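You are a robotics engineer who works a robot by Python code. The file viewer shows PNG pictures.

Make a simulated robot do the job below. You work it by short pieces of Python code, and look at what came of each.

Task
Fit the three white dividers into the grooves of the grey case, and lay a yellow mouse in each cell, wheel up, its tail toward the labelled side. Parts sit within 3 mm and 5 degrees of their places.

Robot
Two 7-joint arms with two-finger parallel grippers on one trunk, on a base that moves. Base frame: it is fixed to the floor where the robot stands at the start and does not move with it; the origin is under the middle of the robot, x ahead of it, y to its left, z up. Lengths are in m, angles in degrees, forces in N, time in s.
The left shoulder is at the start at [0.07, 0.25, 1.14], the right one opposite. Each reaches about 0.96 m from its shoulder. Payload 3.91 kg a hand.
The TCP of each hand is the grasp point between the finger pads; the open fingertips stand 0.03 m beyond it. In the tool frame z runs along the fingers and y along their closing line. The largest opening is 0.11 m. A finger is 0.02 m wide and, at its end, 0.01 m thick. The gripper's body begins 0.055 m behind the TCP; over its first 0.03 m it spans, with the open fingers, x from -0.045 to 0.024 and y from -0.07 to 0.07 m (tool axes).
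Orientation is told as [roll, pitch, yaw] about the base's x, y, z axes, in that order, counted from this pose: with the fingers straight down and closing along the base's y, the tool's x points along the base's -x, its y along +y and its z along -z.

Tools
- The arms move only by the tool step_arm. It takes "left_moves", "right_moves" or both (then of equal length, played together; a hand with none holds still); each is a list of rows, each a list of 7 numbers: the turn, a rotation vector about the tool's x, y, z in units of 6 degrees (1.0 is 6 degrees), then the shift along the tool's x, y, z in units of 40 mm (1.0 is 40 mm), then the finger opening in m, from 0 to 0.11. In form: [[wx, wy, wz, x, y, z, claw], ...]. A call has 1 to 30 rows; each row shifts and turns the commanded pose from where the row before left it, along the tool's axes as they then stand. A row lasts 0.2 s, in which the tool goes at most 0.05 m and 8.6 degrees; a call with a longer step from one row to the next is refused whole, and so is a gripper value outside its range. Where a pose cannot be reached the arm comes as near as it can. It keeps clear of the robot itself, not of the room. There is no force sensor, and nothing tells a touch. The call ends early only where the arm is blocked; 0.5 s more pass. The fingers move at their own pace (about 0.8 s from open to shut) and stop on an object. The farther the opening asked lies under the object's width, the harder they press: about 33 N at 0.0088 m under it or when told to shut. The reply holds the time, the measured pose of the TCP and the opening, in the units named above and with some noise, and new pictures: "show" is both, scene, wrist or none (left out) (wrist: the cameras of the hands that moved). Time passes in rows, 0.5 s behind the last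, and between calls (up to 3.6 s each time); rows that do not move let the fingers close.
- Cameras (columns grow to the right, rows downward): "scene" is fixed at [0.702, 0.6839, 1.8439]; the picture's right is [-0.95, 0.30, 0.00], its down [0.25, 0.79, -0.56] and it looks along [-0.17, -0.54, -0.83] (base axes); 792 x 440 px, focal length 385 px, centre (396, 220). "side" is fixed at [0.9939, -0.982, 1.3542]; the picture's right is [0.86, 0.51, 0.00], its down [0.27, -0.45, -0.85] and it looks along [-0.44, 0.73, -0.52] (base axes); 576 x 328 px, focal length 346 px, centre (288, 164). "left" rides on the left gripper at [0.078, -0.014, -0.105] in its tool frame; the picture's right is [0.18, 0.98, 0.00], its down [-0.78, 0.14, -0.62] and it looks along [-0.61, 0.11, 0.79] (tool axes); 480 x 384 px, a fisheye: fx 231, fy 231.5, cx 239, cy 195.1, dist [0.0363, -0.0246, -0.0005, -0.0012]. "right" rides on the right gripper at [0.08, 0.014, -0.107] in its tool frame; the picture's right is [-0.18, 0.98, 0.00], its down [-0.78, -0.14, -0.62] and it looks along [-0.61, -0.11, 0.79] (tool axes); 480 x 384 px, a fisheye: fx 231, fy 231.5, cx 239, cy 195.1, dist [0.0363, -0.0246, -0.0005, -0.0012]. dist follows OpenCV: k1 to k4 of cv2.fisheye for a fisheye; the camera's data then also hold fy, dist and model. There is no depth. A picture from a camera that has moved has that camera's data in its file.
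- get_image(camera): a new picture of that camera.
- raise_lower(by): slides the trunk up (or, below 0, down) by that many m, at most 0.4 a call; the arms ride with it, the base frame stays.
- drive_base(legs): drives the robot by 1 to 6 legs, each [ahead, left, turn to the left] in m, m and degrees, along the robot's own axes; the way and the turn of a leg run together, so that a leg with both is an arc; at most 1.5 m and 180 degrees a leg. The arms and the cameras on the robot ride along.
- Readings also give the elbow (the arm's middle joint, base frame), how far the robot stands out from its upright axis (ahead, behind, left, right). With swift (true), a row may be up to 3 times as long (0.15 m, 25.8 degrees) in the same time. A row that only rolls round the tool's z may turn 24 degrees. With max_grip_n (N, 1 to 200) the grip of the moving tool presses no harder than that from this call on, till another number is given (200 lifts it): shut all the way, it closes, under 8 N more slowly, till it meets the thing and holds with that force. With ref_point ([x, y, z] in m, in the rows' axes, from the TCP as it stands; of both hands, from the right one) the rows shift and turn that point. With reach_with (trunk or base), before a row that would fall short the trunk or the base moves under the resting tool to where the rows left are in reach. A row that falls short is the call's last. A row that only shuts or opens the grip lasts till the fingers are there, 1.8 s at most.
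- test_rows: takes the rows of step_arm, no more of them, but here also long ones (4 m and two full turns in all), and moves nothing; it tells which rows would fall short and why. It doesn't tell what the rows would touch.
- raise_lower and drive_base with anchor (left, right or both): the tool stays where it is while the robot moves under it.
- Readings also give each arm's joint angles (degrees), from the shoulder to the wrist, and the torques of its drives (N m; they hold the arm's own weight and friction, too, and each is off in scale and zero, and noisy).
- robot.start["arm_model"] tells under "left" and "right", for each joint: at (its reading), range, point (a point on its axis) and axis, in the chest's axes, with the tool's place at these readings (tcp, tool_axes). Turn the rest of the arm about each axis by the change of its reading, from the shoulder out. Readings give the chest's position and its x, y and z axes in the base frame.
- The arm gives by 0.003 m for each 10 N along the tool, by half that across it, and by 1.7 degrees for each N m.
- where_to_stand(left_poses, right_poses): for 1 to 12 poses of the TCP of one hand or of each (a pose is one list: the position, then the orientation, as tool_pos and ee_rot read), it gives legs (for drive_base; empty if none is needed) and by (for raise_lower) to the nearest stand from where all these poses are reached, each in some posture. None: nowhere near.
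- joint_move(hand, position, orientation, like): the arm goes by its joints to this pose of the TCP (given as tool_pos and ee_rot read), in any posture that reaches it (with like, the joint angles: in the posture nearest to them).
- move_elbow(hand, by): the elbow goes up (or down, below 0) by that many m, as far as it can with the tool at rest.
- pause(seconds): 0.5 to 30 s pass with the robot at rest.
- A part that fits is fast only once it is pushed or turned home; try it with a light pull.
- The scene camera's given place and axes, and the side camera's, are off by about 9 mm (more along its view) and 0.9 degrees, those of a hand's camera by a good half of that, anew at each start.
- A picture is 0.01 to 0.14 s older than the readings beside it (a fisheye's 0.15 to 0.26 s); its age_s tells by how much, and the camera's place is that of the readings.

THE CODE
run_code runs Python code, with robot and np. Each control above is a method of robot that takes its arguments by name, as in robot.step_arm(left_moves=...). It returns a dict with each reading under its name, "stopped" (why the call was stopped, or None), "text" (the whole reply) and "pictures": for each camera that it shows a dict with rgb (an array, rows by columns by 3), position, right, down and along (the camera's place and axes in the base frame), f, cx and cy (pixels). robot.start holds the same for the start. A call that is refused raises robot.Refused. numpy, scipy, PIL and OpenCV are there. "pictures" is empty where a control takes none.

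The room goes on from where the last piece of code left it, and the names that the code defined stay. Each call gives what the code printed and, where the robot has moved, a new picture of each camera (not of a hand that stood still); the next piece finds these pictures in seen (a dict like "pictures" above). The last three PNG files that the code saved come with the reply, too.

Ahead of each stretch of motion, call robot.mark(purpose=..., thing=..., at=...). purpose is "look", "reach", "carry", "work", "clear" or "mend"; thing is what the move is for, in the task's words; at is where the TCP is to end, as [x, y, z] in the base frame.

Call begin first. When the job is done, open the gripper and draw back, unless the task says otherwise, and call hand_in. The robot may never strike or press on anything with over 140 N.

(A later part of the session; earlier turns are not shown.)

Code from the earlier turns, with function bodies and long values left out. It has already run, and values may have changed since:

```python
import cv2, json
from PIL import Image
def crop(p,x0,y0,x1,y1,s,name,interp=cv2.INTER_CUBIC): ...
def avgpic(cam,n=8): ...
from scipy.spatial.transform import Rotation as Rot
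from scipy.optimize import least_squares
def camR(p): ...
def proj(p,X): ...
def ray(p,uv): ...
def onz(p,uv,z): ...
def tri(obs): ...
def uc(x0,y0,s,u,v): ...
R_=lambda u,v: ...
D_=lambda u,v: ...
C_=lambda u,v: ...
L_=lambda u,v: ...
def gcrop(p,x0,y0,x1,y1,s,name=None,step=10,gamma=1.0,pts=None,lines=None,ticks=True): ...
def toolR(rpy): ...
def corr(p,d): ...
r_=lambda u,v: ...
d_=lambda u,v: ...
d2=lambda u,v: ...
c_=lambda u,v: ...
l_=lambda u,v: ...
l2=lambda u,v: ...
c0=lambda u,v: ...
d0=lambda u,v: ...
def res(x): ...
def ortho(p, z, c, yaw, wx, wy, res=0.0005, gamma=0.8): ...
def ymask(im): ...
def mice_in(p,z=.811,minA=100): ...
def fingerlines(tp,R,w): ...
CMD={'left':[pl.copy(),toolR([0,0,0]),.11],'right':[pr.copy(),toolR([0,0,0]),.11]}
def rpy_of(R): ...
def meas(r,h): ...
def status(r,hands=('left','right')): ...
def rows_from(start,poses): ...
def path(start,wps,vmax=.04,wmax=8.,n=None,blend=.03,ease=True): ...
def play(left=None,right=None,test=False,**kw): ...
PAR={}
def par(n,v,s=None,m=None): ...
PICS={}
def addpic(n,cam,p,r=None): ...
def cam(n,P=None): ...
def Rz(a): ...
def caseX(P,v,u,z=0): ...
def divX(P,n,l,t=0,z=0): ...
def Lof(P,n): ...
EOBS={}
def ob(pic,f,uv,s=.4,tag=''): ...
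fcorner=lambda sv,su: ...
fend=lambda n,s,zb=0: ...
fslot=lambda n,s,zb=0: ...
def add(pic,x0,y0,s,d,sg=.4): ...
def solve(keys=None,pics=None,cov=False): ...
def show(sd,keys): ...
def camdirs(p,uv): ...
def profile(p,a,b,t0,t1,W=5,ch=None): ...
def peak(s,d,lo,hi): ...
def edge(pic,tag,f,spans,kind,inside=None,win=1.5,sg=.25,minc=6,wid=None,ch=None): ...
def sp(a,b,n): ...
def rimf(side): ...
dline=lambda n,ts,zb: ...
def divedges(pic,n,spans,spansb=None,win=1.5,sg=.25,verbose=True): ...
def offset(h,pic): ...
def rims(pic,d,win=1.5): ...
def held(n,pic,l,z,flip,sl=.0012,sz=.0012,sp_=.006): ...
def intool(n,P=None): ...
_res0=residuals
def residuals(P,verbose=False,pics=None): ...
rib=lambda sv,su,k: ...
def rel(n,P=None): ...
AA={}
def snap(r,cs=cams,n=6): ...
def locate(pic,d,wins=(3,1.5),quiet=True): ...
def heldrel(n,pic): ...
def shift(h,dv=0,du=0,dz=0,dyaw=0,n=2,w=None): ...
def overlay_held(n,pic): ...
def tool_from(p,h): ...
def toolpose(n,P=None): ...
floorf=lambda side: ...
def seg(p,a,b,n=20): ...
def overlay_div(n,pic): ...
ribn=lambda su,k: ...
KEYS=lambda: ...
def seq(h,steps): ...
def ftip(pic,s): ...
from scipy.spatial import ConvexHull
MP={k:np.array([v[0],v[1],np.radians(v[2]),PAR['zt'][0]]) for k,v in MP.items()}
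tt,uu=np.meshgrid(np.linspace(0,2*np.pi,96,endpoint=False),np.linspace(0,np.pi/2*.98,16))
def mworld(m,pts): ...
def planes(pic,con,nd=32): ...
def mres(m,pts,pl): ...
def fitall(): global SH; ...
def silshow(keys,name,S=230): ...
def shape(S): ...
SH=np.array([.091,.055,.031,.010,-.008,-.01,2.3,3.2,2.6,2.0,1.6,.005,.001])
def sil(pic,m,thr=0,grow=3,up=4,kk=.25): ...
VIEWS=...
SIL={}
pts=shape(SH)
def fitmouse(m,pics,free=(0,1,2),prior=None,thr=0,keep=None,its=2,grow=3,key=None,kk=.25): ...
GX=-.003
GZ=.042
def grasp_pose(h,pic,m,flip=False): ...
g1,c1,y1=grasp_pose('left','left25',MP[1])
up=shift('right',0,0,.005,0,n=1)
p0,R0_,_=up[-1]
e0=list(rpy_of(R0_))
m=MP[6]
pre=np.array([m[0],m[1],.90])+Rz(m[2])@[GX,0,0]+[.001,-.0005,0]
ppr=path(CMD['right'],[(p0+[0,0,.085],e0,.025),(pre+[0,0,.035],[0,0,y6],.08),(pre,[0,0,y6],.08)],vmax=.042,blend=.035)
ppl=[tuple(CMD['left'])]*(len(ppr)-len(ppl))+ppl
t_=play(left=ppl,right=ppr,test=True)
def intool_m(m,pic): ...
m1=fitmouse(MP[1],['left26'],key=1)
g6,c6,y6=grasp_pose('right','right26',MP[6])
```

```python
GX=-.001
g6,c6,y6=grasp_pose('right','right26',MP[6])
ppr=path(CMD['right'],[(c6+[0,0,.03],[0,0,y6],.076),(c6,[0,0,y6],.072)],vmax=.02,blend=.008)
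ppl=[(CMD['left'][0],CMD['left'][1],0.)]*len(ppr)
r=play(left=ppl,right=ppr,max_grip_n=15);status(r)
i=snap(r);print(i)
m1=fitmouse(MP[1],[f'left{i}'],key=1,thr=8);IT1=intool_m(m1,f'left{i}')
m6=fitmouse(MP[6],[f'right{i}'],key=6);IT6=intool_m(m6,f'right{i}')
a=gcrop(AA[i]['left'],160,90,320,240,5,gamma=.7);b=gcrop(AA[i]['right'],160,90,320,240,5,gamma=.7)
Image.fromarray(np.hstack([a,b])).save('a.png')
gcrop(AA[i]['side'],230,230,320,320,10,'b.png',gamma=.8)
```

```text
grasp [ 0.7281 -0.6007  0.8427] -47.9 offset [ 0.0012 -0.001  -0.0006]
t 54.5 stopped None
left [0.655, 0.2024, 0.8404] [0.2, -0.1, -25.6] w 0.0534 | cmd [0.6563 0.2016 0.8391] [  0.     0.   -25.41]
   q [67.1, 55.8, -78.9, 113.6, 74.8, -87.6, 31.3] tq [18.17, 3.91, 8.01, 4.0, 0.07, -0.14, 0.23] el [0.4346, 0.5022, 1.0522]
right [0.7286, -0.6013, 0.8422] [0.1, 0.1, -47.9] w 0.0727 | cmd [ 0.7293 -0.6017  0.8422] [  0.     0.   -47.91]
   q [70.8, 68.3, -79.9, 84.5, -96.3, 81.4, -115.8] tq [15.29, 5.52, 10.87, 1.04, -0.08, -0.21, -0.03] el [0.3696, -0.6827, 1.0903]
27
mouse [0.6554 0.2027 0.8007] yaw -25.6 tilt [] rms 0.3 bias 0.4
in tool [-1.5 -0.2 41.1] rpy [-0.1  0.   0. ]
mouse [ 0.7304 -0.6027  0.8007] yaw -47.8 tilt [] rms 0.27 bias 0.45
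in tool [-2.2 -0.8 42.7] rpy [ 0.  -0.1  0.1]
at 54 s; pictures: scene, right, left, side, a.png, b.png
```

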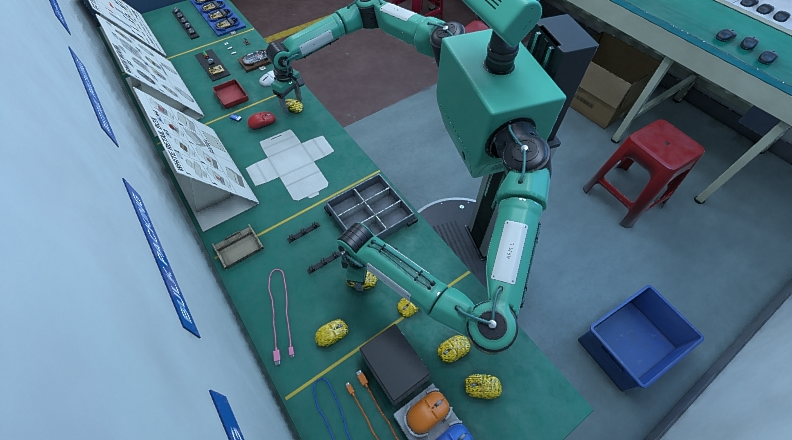

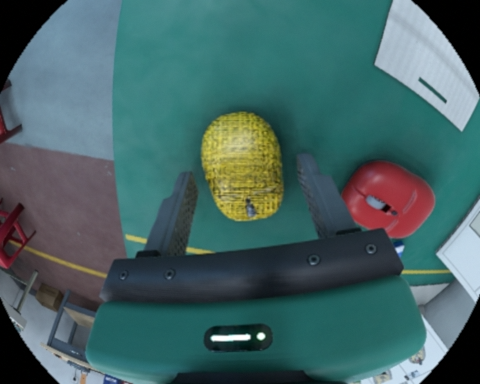

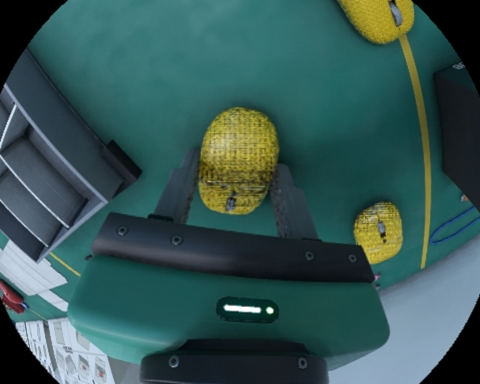

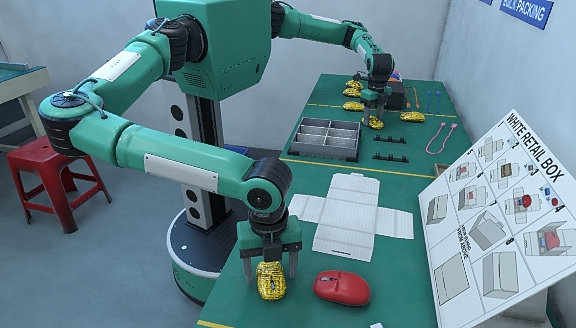

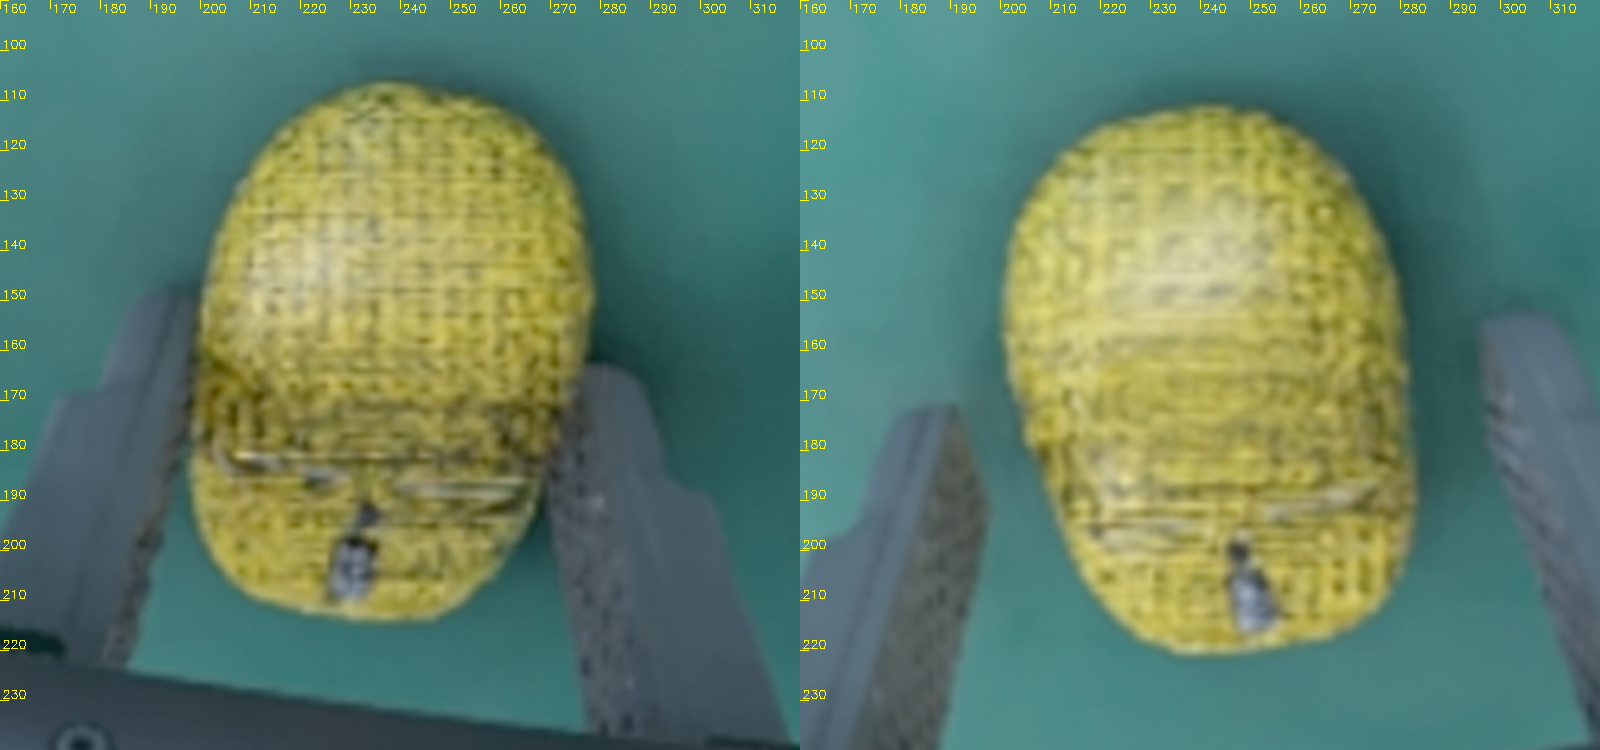

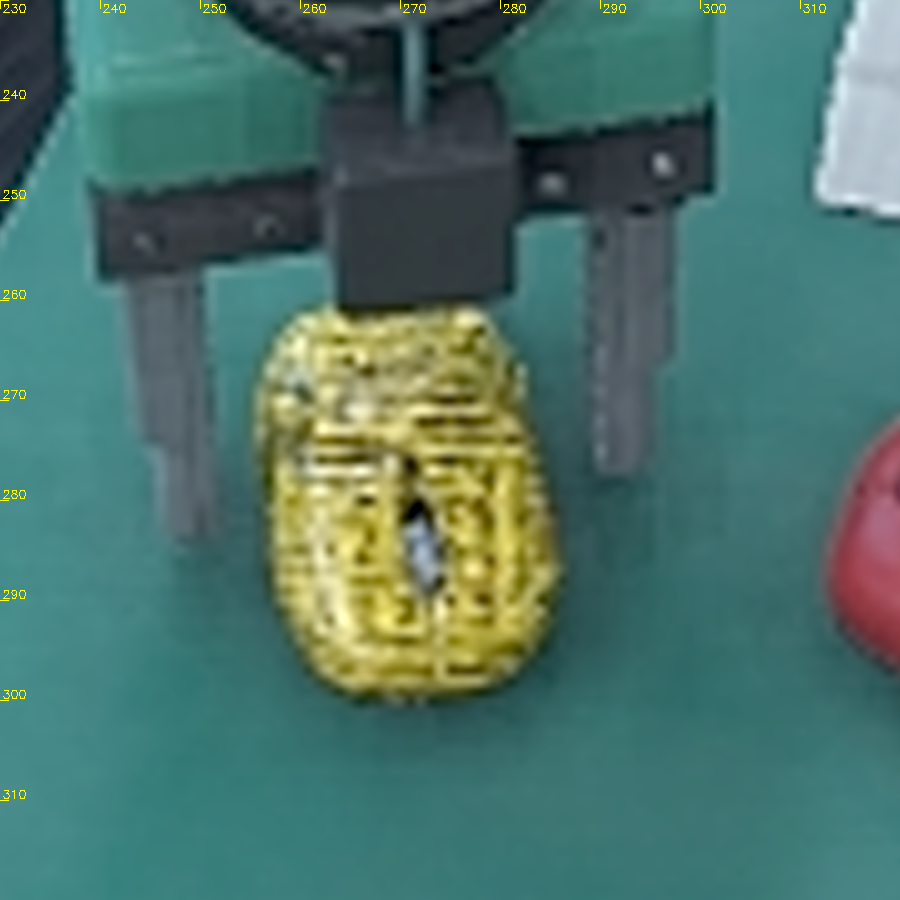

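```python
OFFC={'left':np.array([.5452,.0105,.8715])-toolpose('left16')[0],'right':np.array([.5625,-.0514,.8778])-toolpose('right23')[0]}
YOFF={'left':17.62-rpy_of(toolpose('left16')[1])[2],'right':17.87-rpy_of(toolpose('right23')[1])[2]};print(OFFC,YOFF)
CV=.05045;CU=.06475
def place_pose(h,IT,cell,zb,flip=False):
    """TCP command that puts the mouse's base centre over the cell, zb above the rim"""
    c,Q=IT;yc=PAR['case'][2];dy=np.arctan2((np.diag([-1,1,-1.])@Q)[1,0],(np.diag([-1,1,-1.])@Q)[0,0])
    y=np.degrees(yc-dy);y=(y+180)%360-180
    X=caseX(PAR,cell[0]*CV,cell[1]*CU,zb)-toolR([0,0,y])@c
    return X,X+OFFC[h],y+YOFF[h]
def carry(h,IT,cell,lift=.072,zb=.004,yaw=None,vmax=.036):
    X,c,y=place_pose(h,IT,cell,zb);p0=CMD[h][0];e0=list(rpy_of(CMD[h][1]));y=y if yaw is None else y+360*round((yaw-y)/360)
    robot.mark(purpose='carry',thing='yellow mouse',at=[float(X[0]),float(X[1]),.875])
    return path(CMD[h],[(p0+[0,0,lift],e0,0),(c+[0,0,.026],[0,0,y],0),(c,[0,0,y],0)],vmax=vmax,wmax=7.6,blend=.025)
pp=carry('left',IT1,(1,-1))
for q in pp: print(q[0],np.round(rpy_of(q[1])[2],1))
t_=play(left=pp,test=True)
if 'every row' in t_['text']:
    r=play(left=pp,right=[(CMD['right'][0],CMD['right'][1],0.)],max_grip_n=15);status(r)
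    i=snap(r);print(i)
    gcrop(AA[i]['left'],100,0,460,250,4,'a.png',gamma=.7)
    gcrop(AA[i]['side'],280,90,380,170,12,'b.png',gamma=.8)
```

```text
{'left': array([ 0.0025,  0.0006, -0.0049]), 'right': array([ 0.0006, -0.0001, -0.0015])} {'left': np.float64(-0.23976879425978836), 'right': np.float64(0.021310869929731524)}
[0.6563 0.2016 0.8504] -25.4
[0.6563 0.2016 0.8746] -25.4
[0.6561 0.1973 0.9025] -24.7
[0.6545 0.1738 0.911 ] -20.9
[0.6524 0.1416 0.9109] -15.6
[0.6503 0.1095 0.9107] -10.3
[0.6482 0.0774 0.9106] -5.0
[0.6461 0.0452 0.9105] 0.2
[0.644  0.0131 0.9103] 5.5
[ 0.6419 -0.0191  0.9102] 10.8
[ 0.64   -0.0488  0.9077] 15.6
[ 0.6393 -0.0595  0.8942] 17.4
[ 0.6392 -0.0606  0.884 ] 17.6
every row is in reach
t 57.5 stopped None
left [0.6365, -0.061, 0.8862] [0.1, 0.0, 17.6] w 0.0534 | cmd [ 0.6392 -0.0606  0.884 ] [ 0.    0.   17.58]
   q [73.1, 20.5, -80.2, 106.9, 75.5, -97.9, 101.5] tq [22.36, -0.33, 8.39, 3.88, -0.04, -0.04, 0.33] el [0.5744, 0.3014, 1.0337]
right [0.7287, -0.6008, 0.8435] [0.1, 0.1, -47.9] w 0.053 | cmd [ 0.7293 -0.6017  0.8422] [  0.     0.   -47.91]
   q [72.8, 68.5, -81.9, 84.7, -95.6, 81.3, -115.7] tq [14.21, 5.0, 9.93, 1.14, -0.19, -0.17, 0.01] el [0.3685, -0.6828, 1.094]
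28
at 58 s; pictures: scene, right, left, side, a.png, b.png
```

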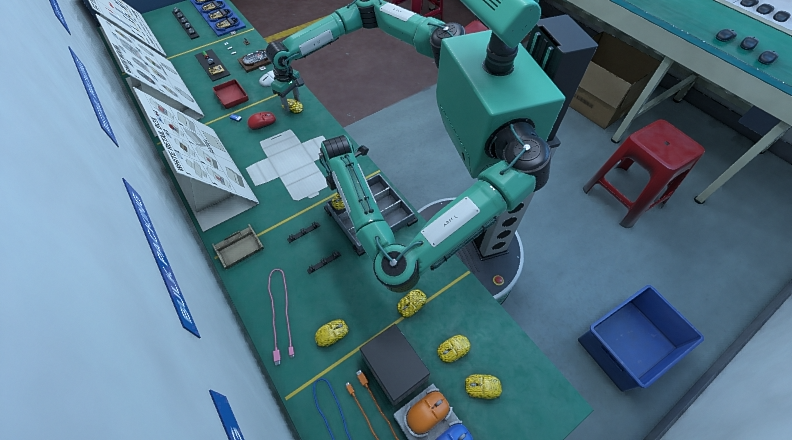

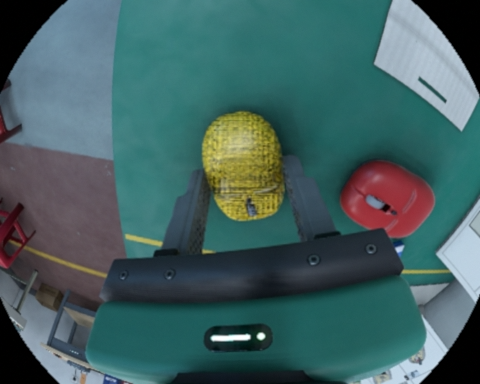

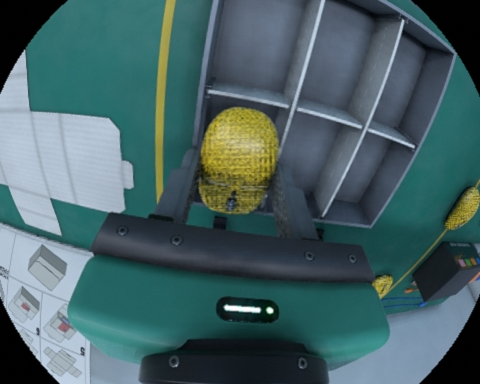

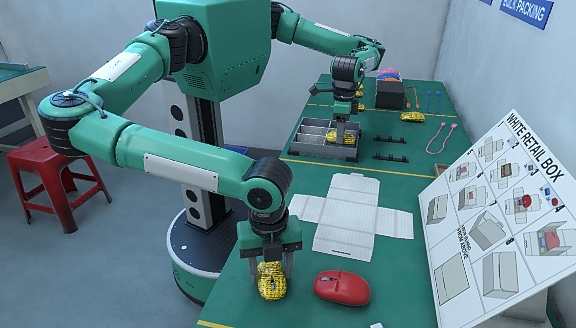

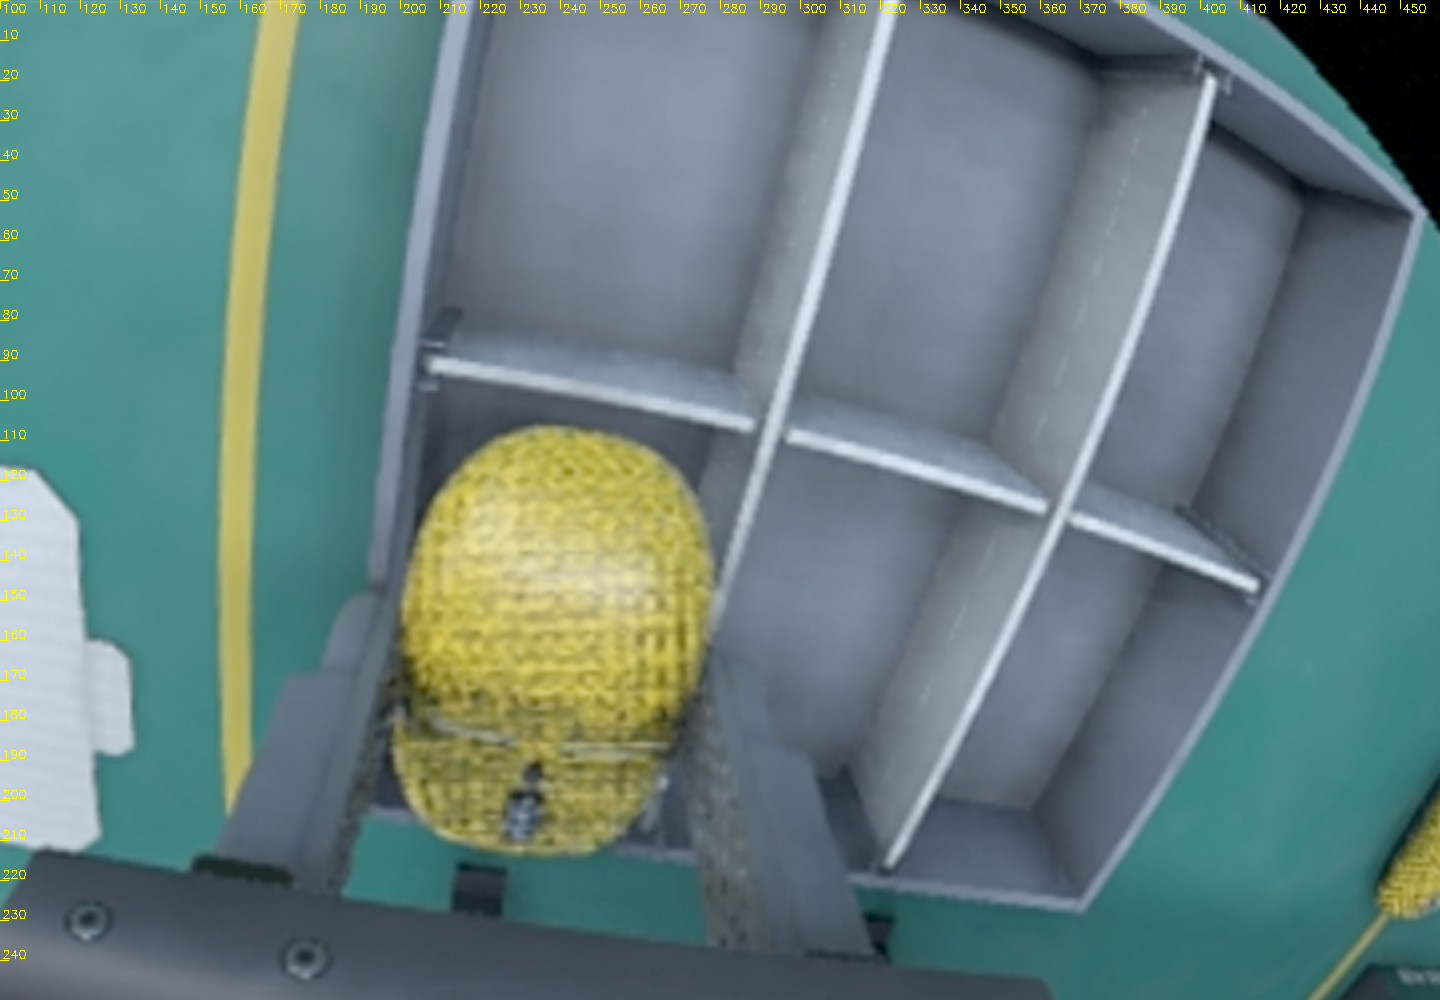

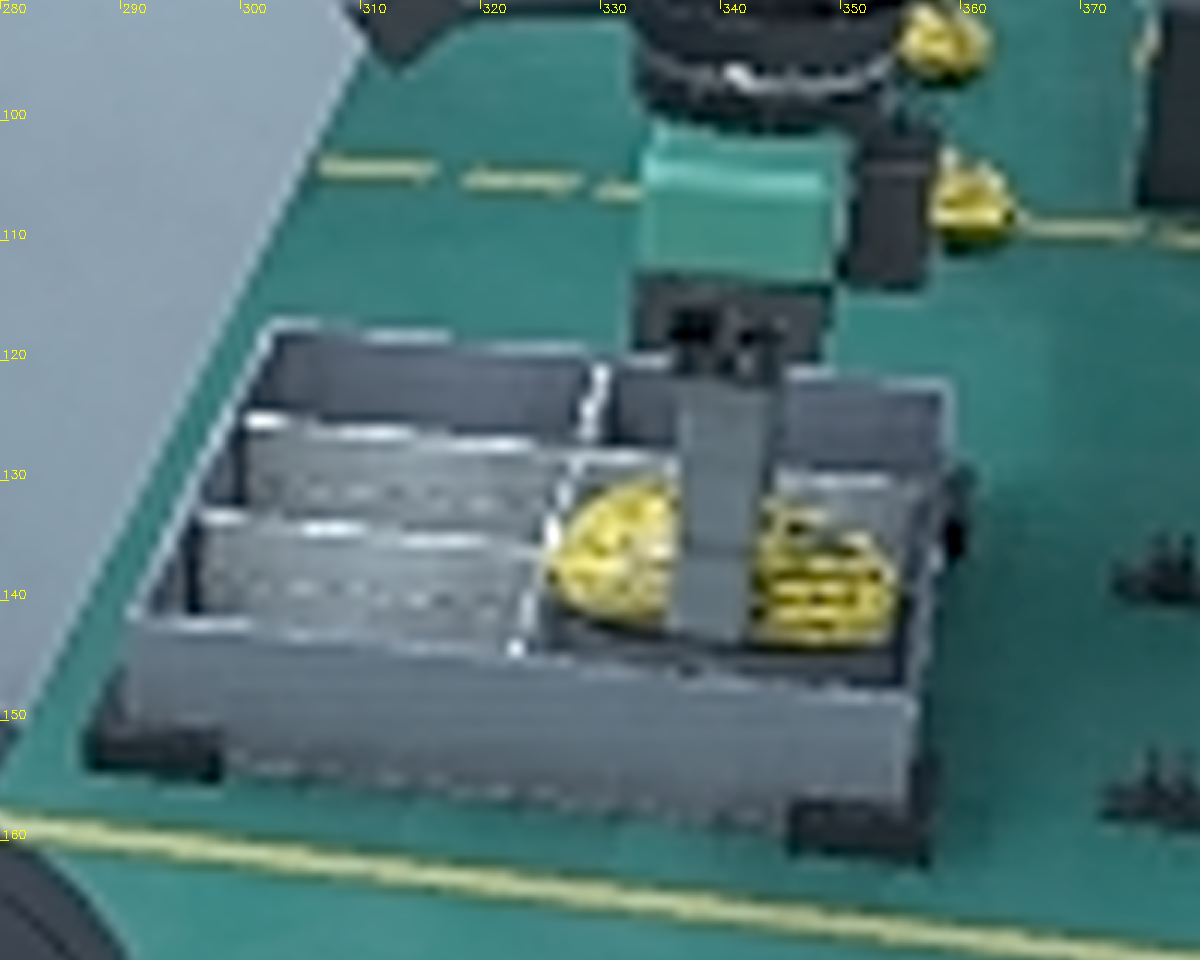

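```python
X=caseX(PAR,0,-.0321,-.0016);par('sA',[X[0],X[1],PAR['case'][2]+np.pi,X[2],0,0],[1,1,1,1,.01,.02])
def visible(pic,q,occ):
    h=PICS[pic]['cam']
    if np.hypot(q[0]-239,q[1]-195)>250 or q[1]<8 or q[0]<8 or q[0]>472: return False
    if h=='left' and q[0]>65 and q[0]<395 and q[1]>205+(q[0]-110)*.125: return False
    if h=='right' and q[0]>85 and q[0]<430 and q[1]>252-(q[0]-112)*.115: return False
    return all(cv2.pointPolygonTest(o.astype(np.float32),(float(q[0]),float(q[1])),True)<-5 for o in occ)
def occluders(pic,IT=None):
    p=cam(pic);t,R=toolpose(pic);w=PICS[pic]['r'][PICS[pic]['cam']+'_gripper_width']/2;o=[]
    for s in(-1,1):
        q=proj(p,[t+R@[x,s*y,z] for x in(-.011,.011) for y in(w,w+.017) for z in(-.05,0,.031)]);o.append(q[ConvexHull(q).vertices])
    if IT is not None:
        q=proj(p,(shape(SH)@IT[1].T+IT[0])@R.T+t);o.append(q[ConvexHull(q).vertices])
    return o
def locate_case(pic,IT=None,verbose=False):
    occ=occluders(pic,IT);k='n_'+pic
    lines={'rim'+s:(rimf(s),.0035) for s in'nflr'};lines.update({n:(dline(n,0,0),.003) for n in('sA','sB','sC')})
    for w in(3,1.3):
        p=cam(pic)
        for tag,(f,wid) in lines.items():
            a,b=f(PAR);spn=sp(.06,.28,2)+sp(.39,.61,2)+sp(.72,.94,2) if tag in('rimn','rimf','sC') else sp(.06,.45,3)+sp(.55,.94,3)
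            spn=[s for s in spn if all(visible(pic,proj(p,a+t*(b-a))[0],occ) for t in(s[0],sum(s)/2,s[1]))]
            o=edge(pic,tag,f,spn,'ridge',wid=wid,win=w,ch=[0,0,1])
            if verbose and w<2: print(tag,np.round(np.array(o),2).tolist())
        def f(x):
            P=dict(PAR);P[k]=x;return _res0(P,pics=[pic])
        PAR[k]=least_squares(f,PAR[k],x_scale=.001,loss='cauchy',f_scale=1.5).x
    print(pic,'noise',np.round(PAR[k]*1000,1),'n',sum(len(v[1]) for kk,v in EOBS.items() if kk[0]==pic))
def heldmouse(pic,IT,thr=15):
    t,R=toolpose(pic);c=t+R@IT[0];Q=R@IT[1];y=np.arctan2(Q[1,0],Q[0,0]);e=Rot.from_matrix(Rz(y).T@Q).as_euler('xyz')
    m=fitmouse([c[0],c[1],y,c[2],e[0],e[1]],[pic],thr=thr,key=0);return m,intool_m(m,pic)
def cellerr(m,cell):
    c=PAR['case'];X=Rz(c[2]).T@(np.array([m[0],m[1],m[3]])-caseX(PAR,cell[0]*CV,cell[1]*CU));y=(np.degrees(m[2]-c[2])+180)%360-180
    print('cell',cell,'off mm',np.round(X*1000,1),'yaw',round(y,1));return X,y
locate_case('left28',IT1,True);m,IT=heldmouse('left28',IT1);X,y=cellerr(m,(1,-1))
t,R=toolpose('left28');print('tips over rim',t[2]-.03-PAR['case'][3],CMD['left'][0]-t)
```

```text
rimn []
rimf [[-0.01, 1.14], [-0.08, 1.23]]
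riml [[0.09, 1.19], [0.05, 1.18], [0.02, 1.18], [-0.04, 1.18], [-0.08, 1.18], [-0.17, 1.13]]
rimr [[0.69, 1.02], [0.73, 1.02]]
sA [[0.38, 0.87], [0.36, 0.86]]
sB [[-0.06, 0.99], [-0.04, 0.94], [-0.1, 0.92], [-0.13, 0.92], [-0.15, 0.9], [-0.12, 0.91]]
sC [[-0.08, 0.87], [0.01, 0.89], [0.01, 0.88], [0.05, 0.91], [0.05, 0.89], [0.08, 0.92]]
left28 noise [-0.8  1.3 -0.   0.7  0.5 -0. ] n 24
mouse [ 0.637  -0.0607  0.8466] yaw 17.9 tilt [-0.1 -0.1] rms 0.34 bias 0.66
in tool [-0.8 -0.3 41.1] rpy [-0.1  0.   0.3]
cell (1, -1) off mm [-1.   0.5  2.8] yaw 0.1
tips over rim 0.013885132948506018 [ 0.0032  0.0001 -0.0037]
at 58 s; pictures: none, as the robot has not moved
```

```python
def setdown(h,pic,X,y,cell,tipgap=None):
    t,R=toolpose(pic);gap=(.001 if cell[1] else -.0005) if tipgap is None else tipgap
    dz=-(t[2]-.03-PAR['case'][3]-gap)
    pp=seq(h,[(-X[0],-X[1],dz*.3,-y,1),(0,0,dz*.7,0,3)]);q=pp[-1]
    r=play(**{h:pp+[q,q,(q[0],q[1],.066)]});status(r,[h]);return r
r=setdown('left','left28',X*.85,y,(1,-1))
i=snap(r);print(i)
gcrop(AA[i]['left'],130,40,370,250,6,'a.png',gamma=.7)
gcrop(AA[i]['side'],280,90,380,170,12,'b.png',gamma=.8)
```

```text
t 59.2 stopped None
left [0.6374, -0.0602, 0.8737] [-0.3, -0.2, 17.5] w 0.0664 | cmd [ 0.6401 -0.0607  0.8711] [ 0.    0.   17.48]
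   q [72.1, 20.8, -80.8, 106.6, 74.2, -96.9, 101.0] tq [21.03, 0.4, 7.53, 3.86, 0.01, -0.14, 0.31] el [0.5727, 0.3058, 1.025]
29
at 59 s; pictures: scene, left, side, a.png, b.png
```

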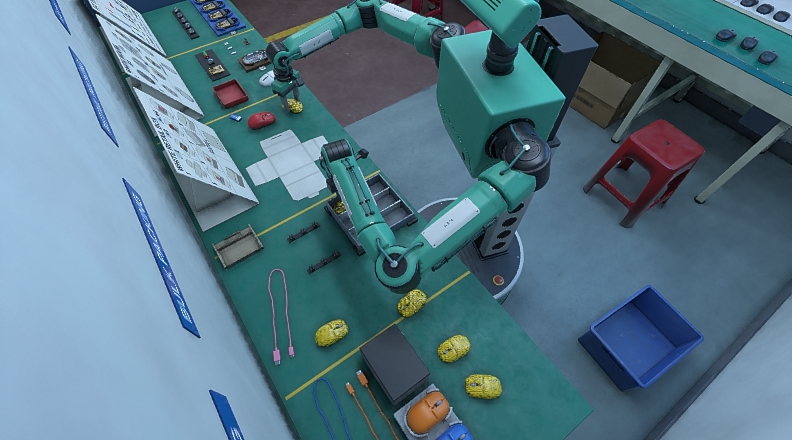

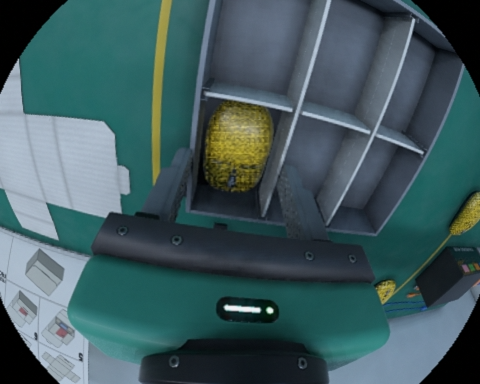

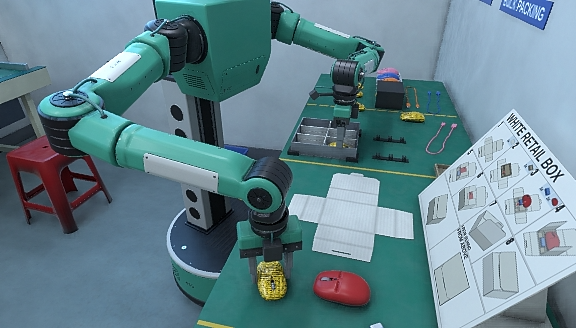

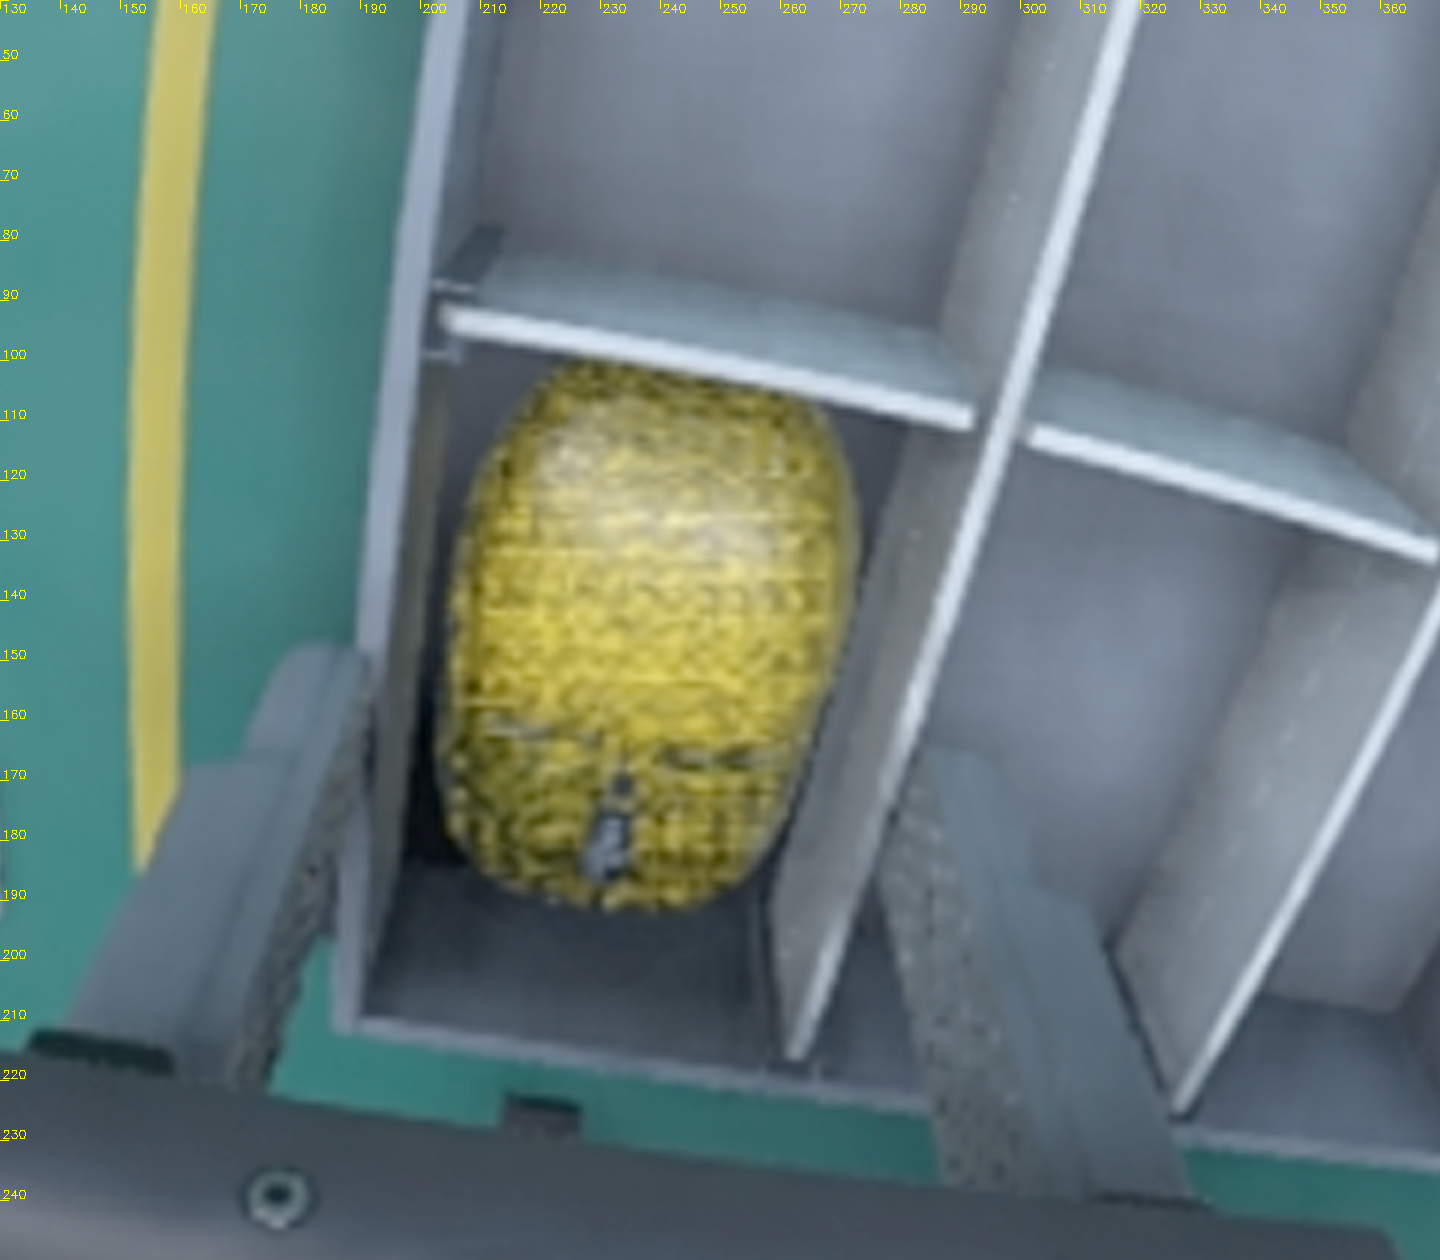

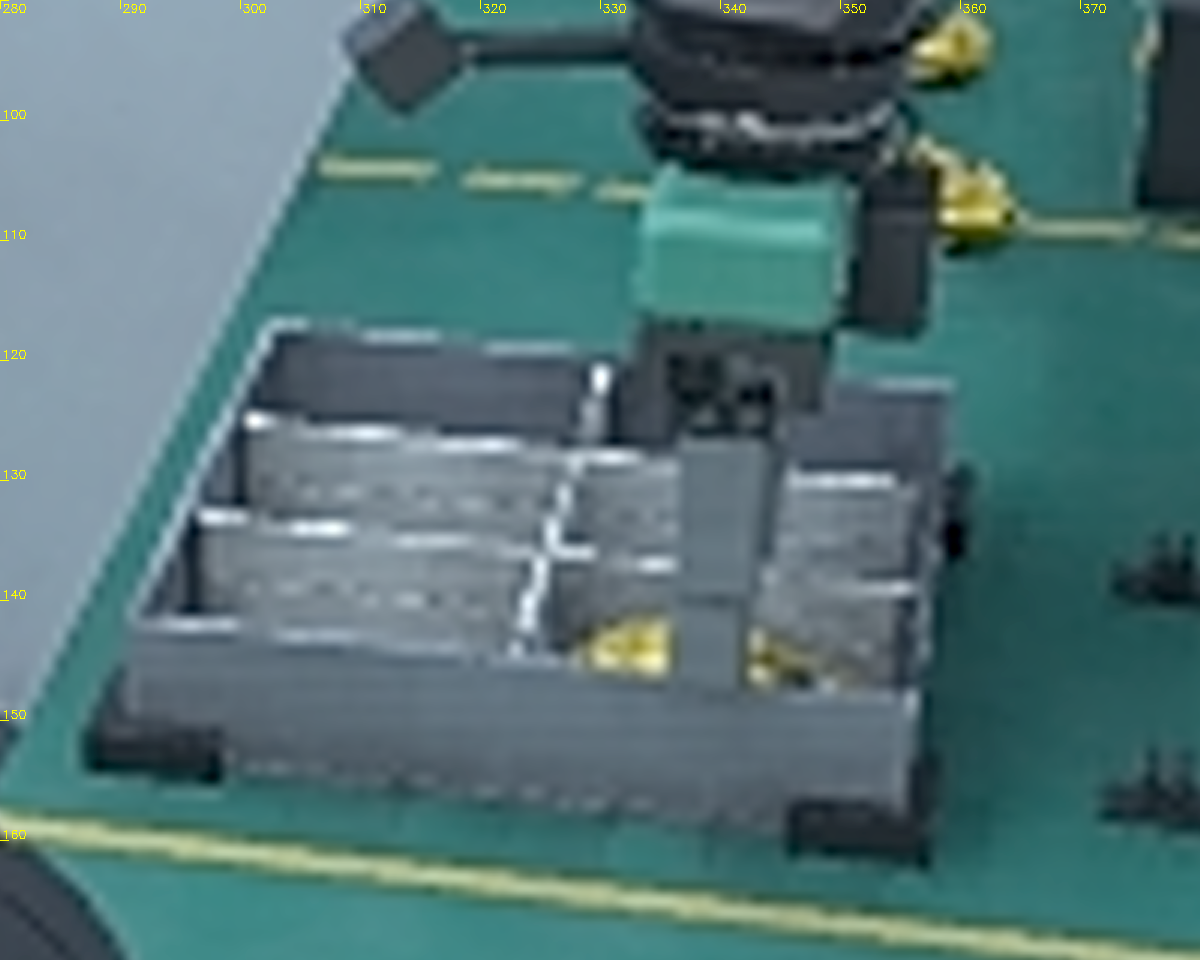

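```python
def keepcase(pic,uv):
    p=cam(pic);ok=np.ones(len(uv),bool)
    for f in [rimf(s) for s in'nflr']+[dline(n,0,0) for n in('sA','sB','sC')]:
        a,b=f(PAR);Xs=np.linspace(a,b,300);q=proj(p,Xs);D=np.linalg.norm(uv[:,None]-q[None],axis=2);j=D.argmin(1)
        ok&=D.min(1)>1.8+.002*p['f']/np.linalg.norm(Xs[j]-p['position'],axis=1)
    if PICS[pic]['cam'] in('left','right'):
        occ=occluders(pic);ok&=np.array([all(cv2.pointPolygonTest(o.astype(np.float32),(float(u[0]),float(u[1])),True)<-1.5 for o in occ) for u in uv])
    return ok
def checkcell(pics,cell,key,thr=18):
    X=caseX(PAR,cell[0]*CV,cell[1]*CU,-.0398);m=fitmouse([X[0],X[1],PAR['case'][2],X[2]],pics,thr=thr,keep=keepcase,key=key,grow=2);MP[key]=m
    return cellerr(m,cell)
locate_case('left29');checkcell(['left29'],(1,-1),11);print('tips',toolpose('left29')[0][2]-.03-PAR['case'][3],CMD['left'][0]-toolpose('left29')[0])
silshow([(11,'left29')],'a.png',700)
```

```text
left29 noise [-0.7  0.  -0.   0.5  0.5 -0. ] n 24
mouse [ 0.6377 -0.0599  0.8041] yaw 19.0 tilt [] rms 0.72 bias 2.05
cell (1, -1) off mm [ -0.1   1.  -39.8] yaw 1.1
tips 0.0010068890163096311 [ 0.0029 -0.0006 -0.0037]
at 59 s; pictures: a.png
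```

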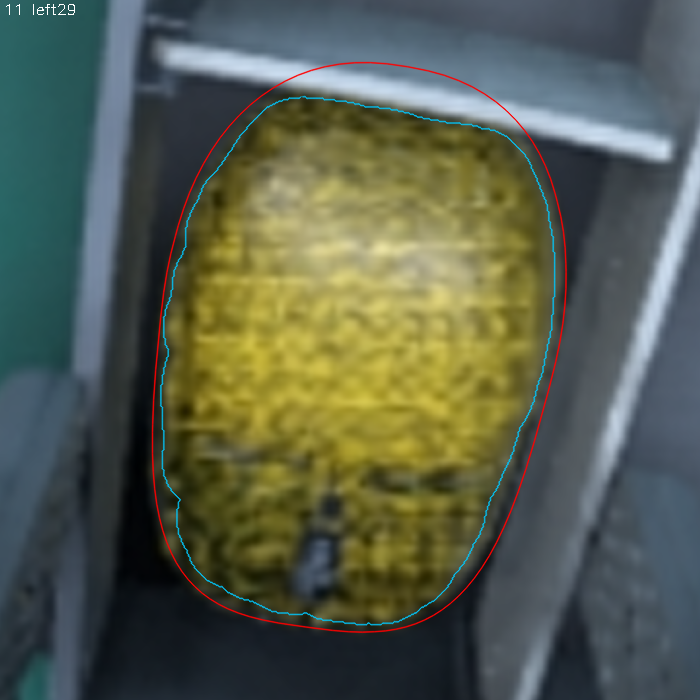

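```python
m6=fitmouse(MP[6],['right28'],thr=8);IT6=intool_m(m6,'right28')
OFFL=np.array([.002,-.0005,-.0032])
def reach(h,m,flip=False,off=OFFL,zup=.915,yaw=None):
    g=np.array([m[0],m[1],m[3]])+Rz(m[2])@[GX,0,GZ];y=np.degrees(m[2])+(180 if flip else 0);p0=CMD[h][0];e0=list(rpy_of(CMD[h][1]))
    y=e0[2]+(y-e0[2]+180)%360-180;c=g+off
    return g,path(CMD[h],[(np.r_[p0[:2],zup-.005],e0,.07),(np.r_[c[:2],zup],[0,0,y],.08),(c+[0,0,.02],[0,0,y],.078),(c,[0,0,y],.072)],vmax=.036,blend=.022)
g2,ppl=reach('left',MP[2])
ppr=carry('right',IT6,(-1,-1),vmax=.04)
for q in ppl: print(q[0],np.round(rpy_of(q[1])[2],1),round(q[2],3))
print(len(ppl),len(ppr))
t_=play(left=ppl,right=ppr,test=True)
if 'every row' in t_['text']:
    r=play(left=ppl,right=ppr);status(r)
    i=snap(r);print(i)
    gcrop(AA[i]['right'],100,0,460,270,4,'a.png',gamma=.7)
    locate_case(f'right{i}',IT6,True);m,IT=heldmouse(f'right{i}',IT6,thr=8);X,y=cellerr(m,(-1,-1))
    m2=fitmouse(MP[2],[f'left{i}'],key=2,kk=.35);intool_m(m2,f'left{i}');print(CMD['left'][0]-toolpose(f'left{i}')[0])
```

```text
mouse [ 0.73   -0.6027  0.8007] yaw -48.1 tilt [] rms 0.34 bias 0.6
in tool [-2.2 -0.3 43.1] rpy [-0.1 -0.1 -0.1]
[ 0.6401 -0.0607  0.8835] 17.5 0.067
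[ 0.6387 -0.0553  0.9045] 17.5 0.07
[ 0.631  -0.0265  0.9105] 17.9 0.071
[0.6218 0.0077 0.9109] 18.3 0.072
[0.6127 0.0419 0.9114] 18.8 0.073
[0.6035 0.0761 0.9118] 19.2 0.074
[0.5944 0.1103 0.9123] 19.6 0.075
[0.5852 0.1445 0.9127] 20.1 0.075
[0.5761 0.1787 0.9132] 20.5 0.076
[0.5669 0.2129 0.9136] 20.9 0.077
[0.5578 0.2471 0.9141] 21.3 0.078
[0.5486 0.2813 0.9146] 21.8 0.079
[0.5411 0.3095 0.9088] 22.1 0.08
[0.5398 0.3144 0.8785] 22.2 0.079
[0.5398 0.3144 0.8519] 22.2 0.075
[0.5398 0.3144 0.8395] 22.2 0.072
16 19
every row is in reach
t 64.1 stopped None
left [0.5386, 0.3156, 0.8422] [0.1, -0.1, 22.5] w 0.0724 | cmd [0.5398 0.3144 0.8395] [ 0.    0.   22.19]
   q [62.0, 81.3, -78.9, 129.2, 75.8, -79.9, 71.2] tq [9.37, 7.56, 7.31, 2.22, -0.18, -0.18, 0.3] el [0.2816, 0.5742, 1.1059]
right [0.5387, -0.0902, 0.8915] [-0.4, -0.2, 17.8] w 0.053 | cmd [ 0.5405 -0.0923  0.8895] [ 0.    0.   18.01]
   q [78.4, 23.4, -88.1, 123.4, -100.8, 93.8, -98.4] tq [18.35, -0.42, 9.98, 2.22, 0.07, -0.2, -0.12] el [0.5772, -0.4603, 1.0629]
30
rimn [[0.08, 1.06], [0.01, 1.08], [-0.03, 1.01], [0.01, 1.03], [-0.11, 1.01], [-0.05, 1.11]]
rimf []
riml [[0.11, 1.13], [0.03, 1.12], [0.0, 1.15], [-0.04, 1.14]]
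rimr [[-0.12, 1.03]]
sA []
sB [[0.02, 0.95], [-0.01, 0.96], [0.01, 0.92], [-0.04, 0.91]]
sC [[0.08, 1.07], [0.09, 1.19]]
right30 noise [-0.3  1.4  0.1  0.1  0.6 -0.5] n 17
mouse [ 0.5421 -0.0883  0.849 ] yaw 19.0 tilt [-0.5 -0.2] rms 1.81 bias -0.9
in tool [-3.2  0.  43.1] rpy [-0.1 -0.1  1.1]
cell (-1, -1) off mm [1.  3.4 5.2] yaw 1.1
mouse [0.5389 0.313  0.8007] yaw 23.6 tilt [] rms 0.77 bias 0.34
in tool [-0.9 -1.6 43.4] rpy [0.  0.1 1.2]
[ 0.0025  0.0003 -0.0046]
at 64 s; pictures: scene, right, left, side, a.png
```

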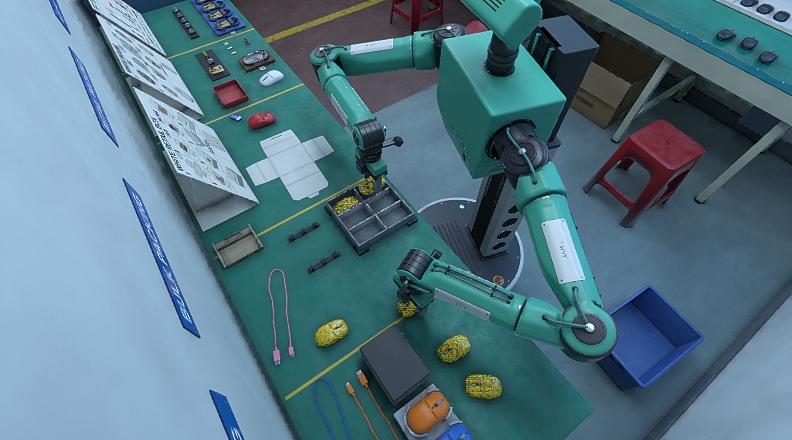

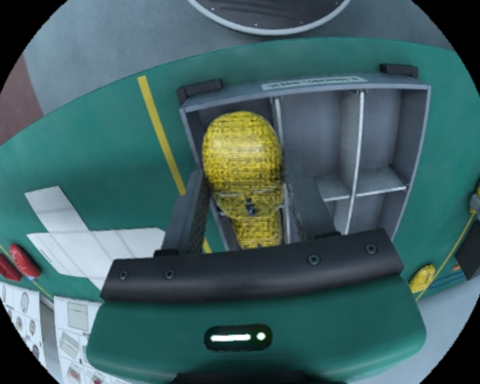

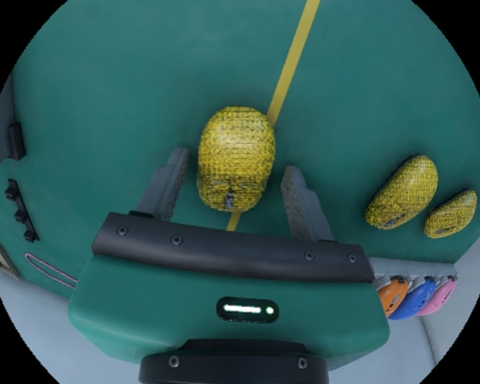

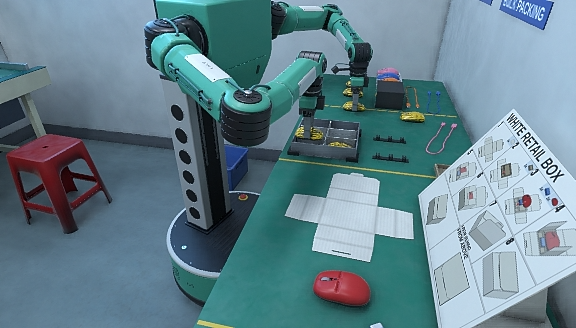

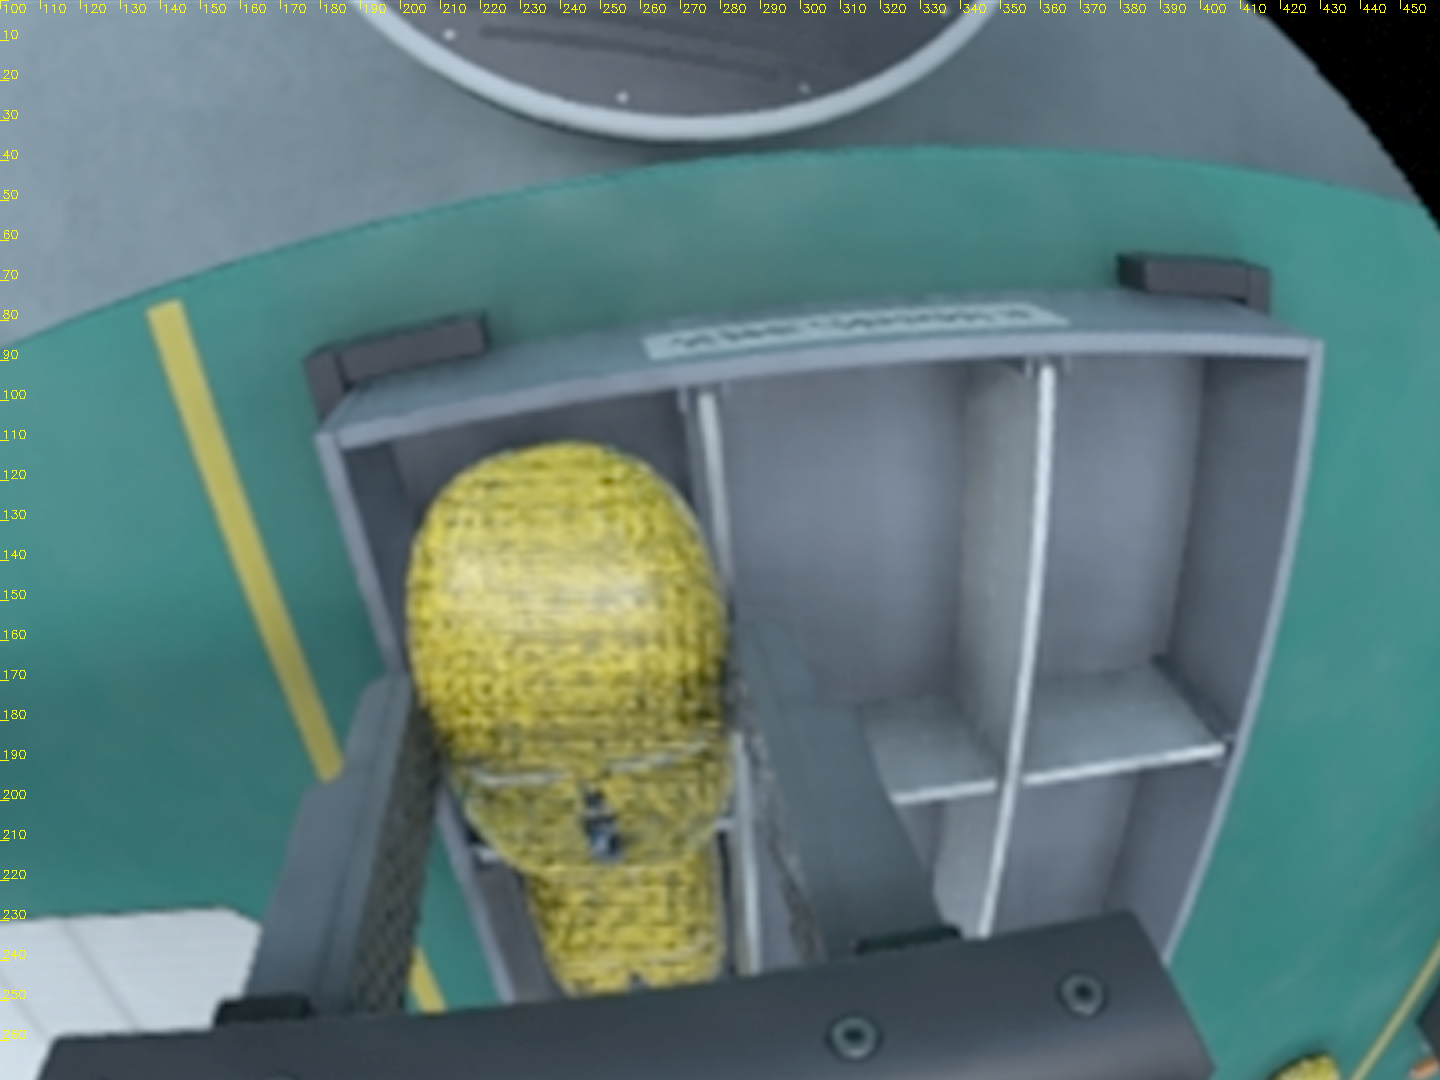

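```python
def from_it(pic,IT):
    t,R=toolpose(pic);c=t+R@IT[0];Q=R@IT[1];y=np.arctan2(Q[1,0],Q[0,0]);e=Rot.from_matrix(Rz(y).T@Q).as_euler('xyz');return np.array([c[0],c[1],y,c[2],e[0],e[1]])
def outline(pic,m):
    q=proj(cam(pic),mworld(m,shape(SH)));h=q[ConvexHull(q).vertices];return np.vstack([h,h[:1]])
def slipshow(p0,p1,IT,name='a.png'):
    Image.fromarray(np.hstack([gcrop(PICS[p]['p'],180,90,300,235,6,gamma=.7,lines=[outline(p,from_it(p,IT))]) for p in(p0,p1)])).save(name)
slipshow('right28','right30',IT6);X,y=cellerr(from_it('right30',IT6),(-1,-1))
```

```text
cell (-1, -1) off mm [0.  3.1 5.2] yaw -0.1
at 64 s; pictures: a.png
```

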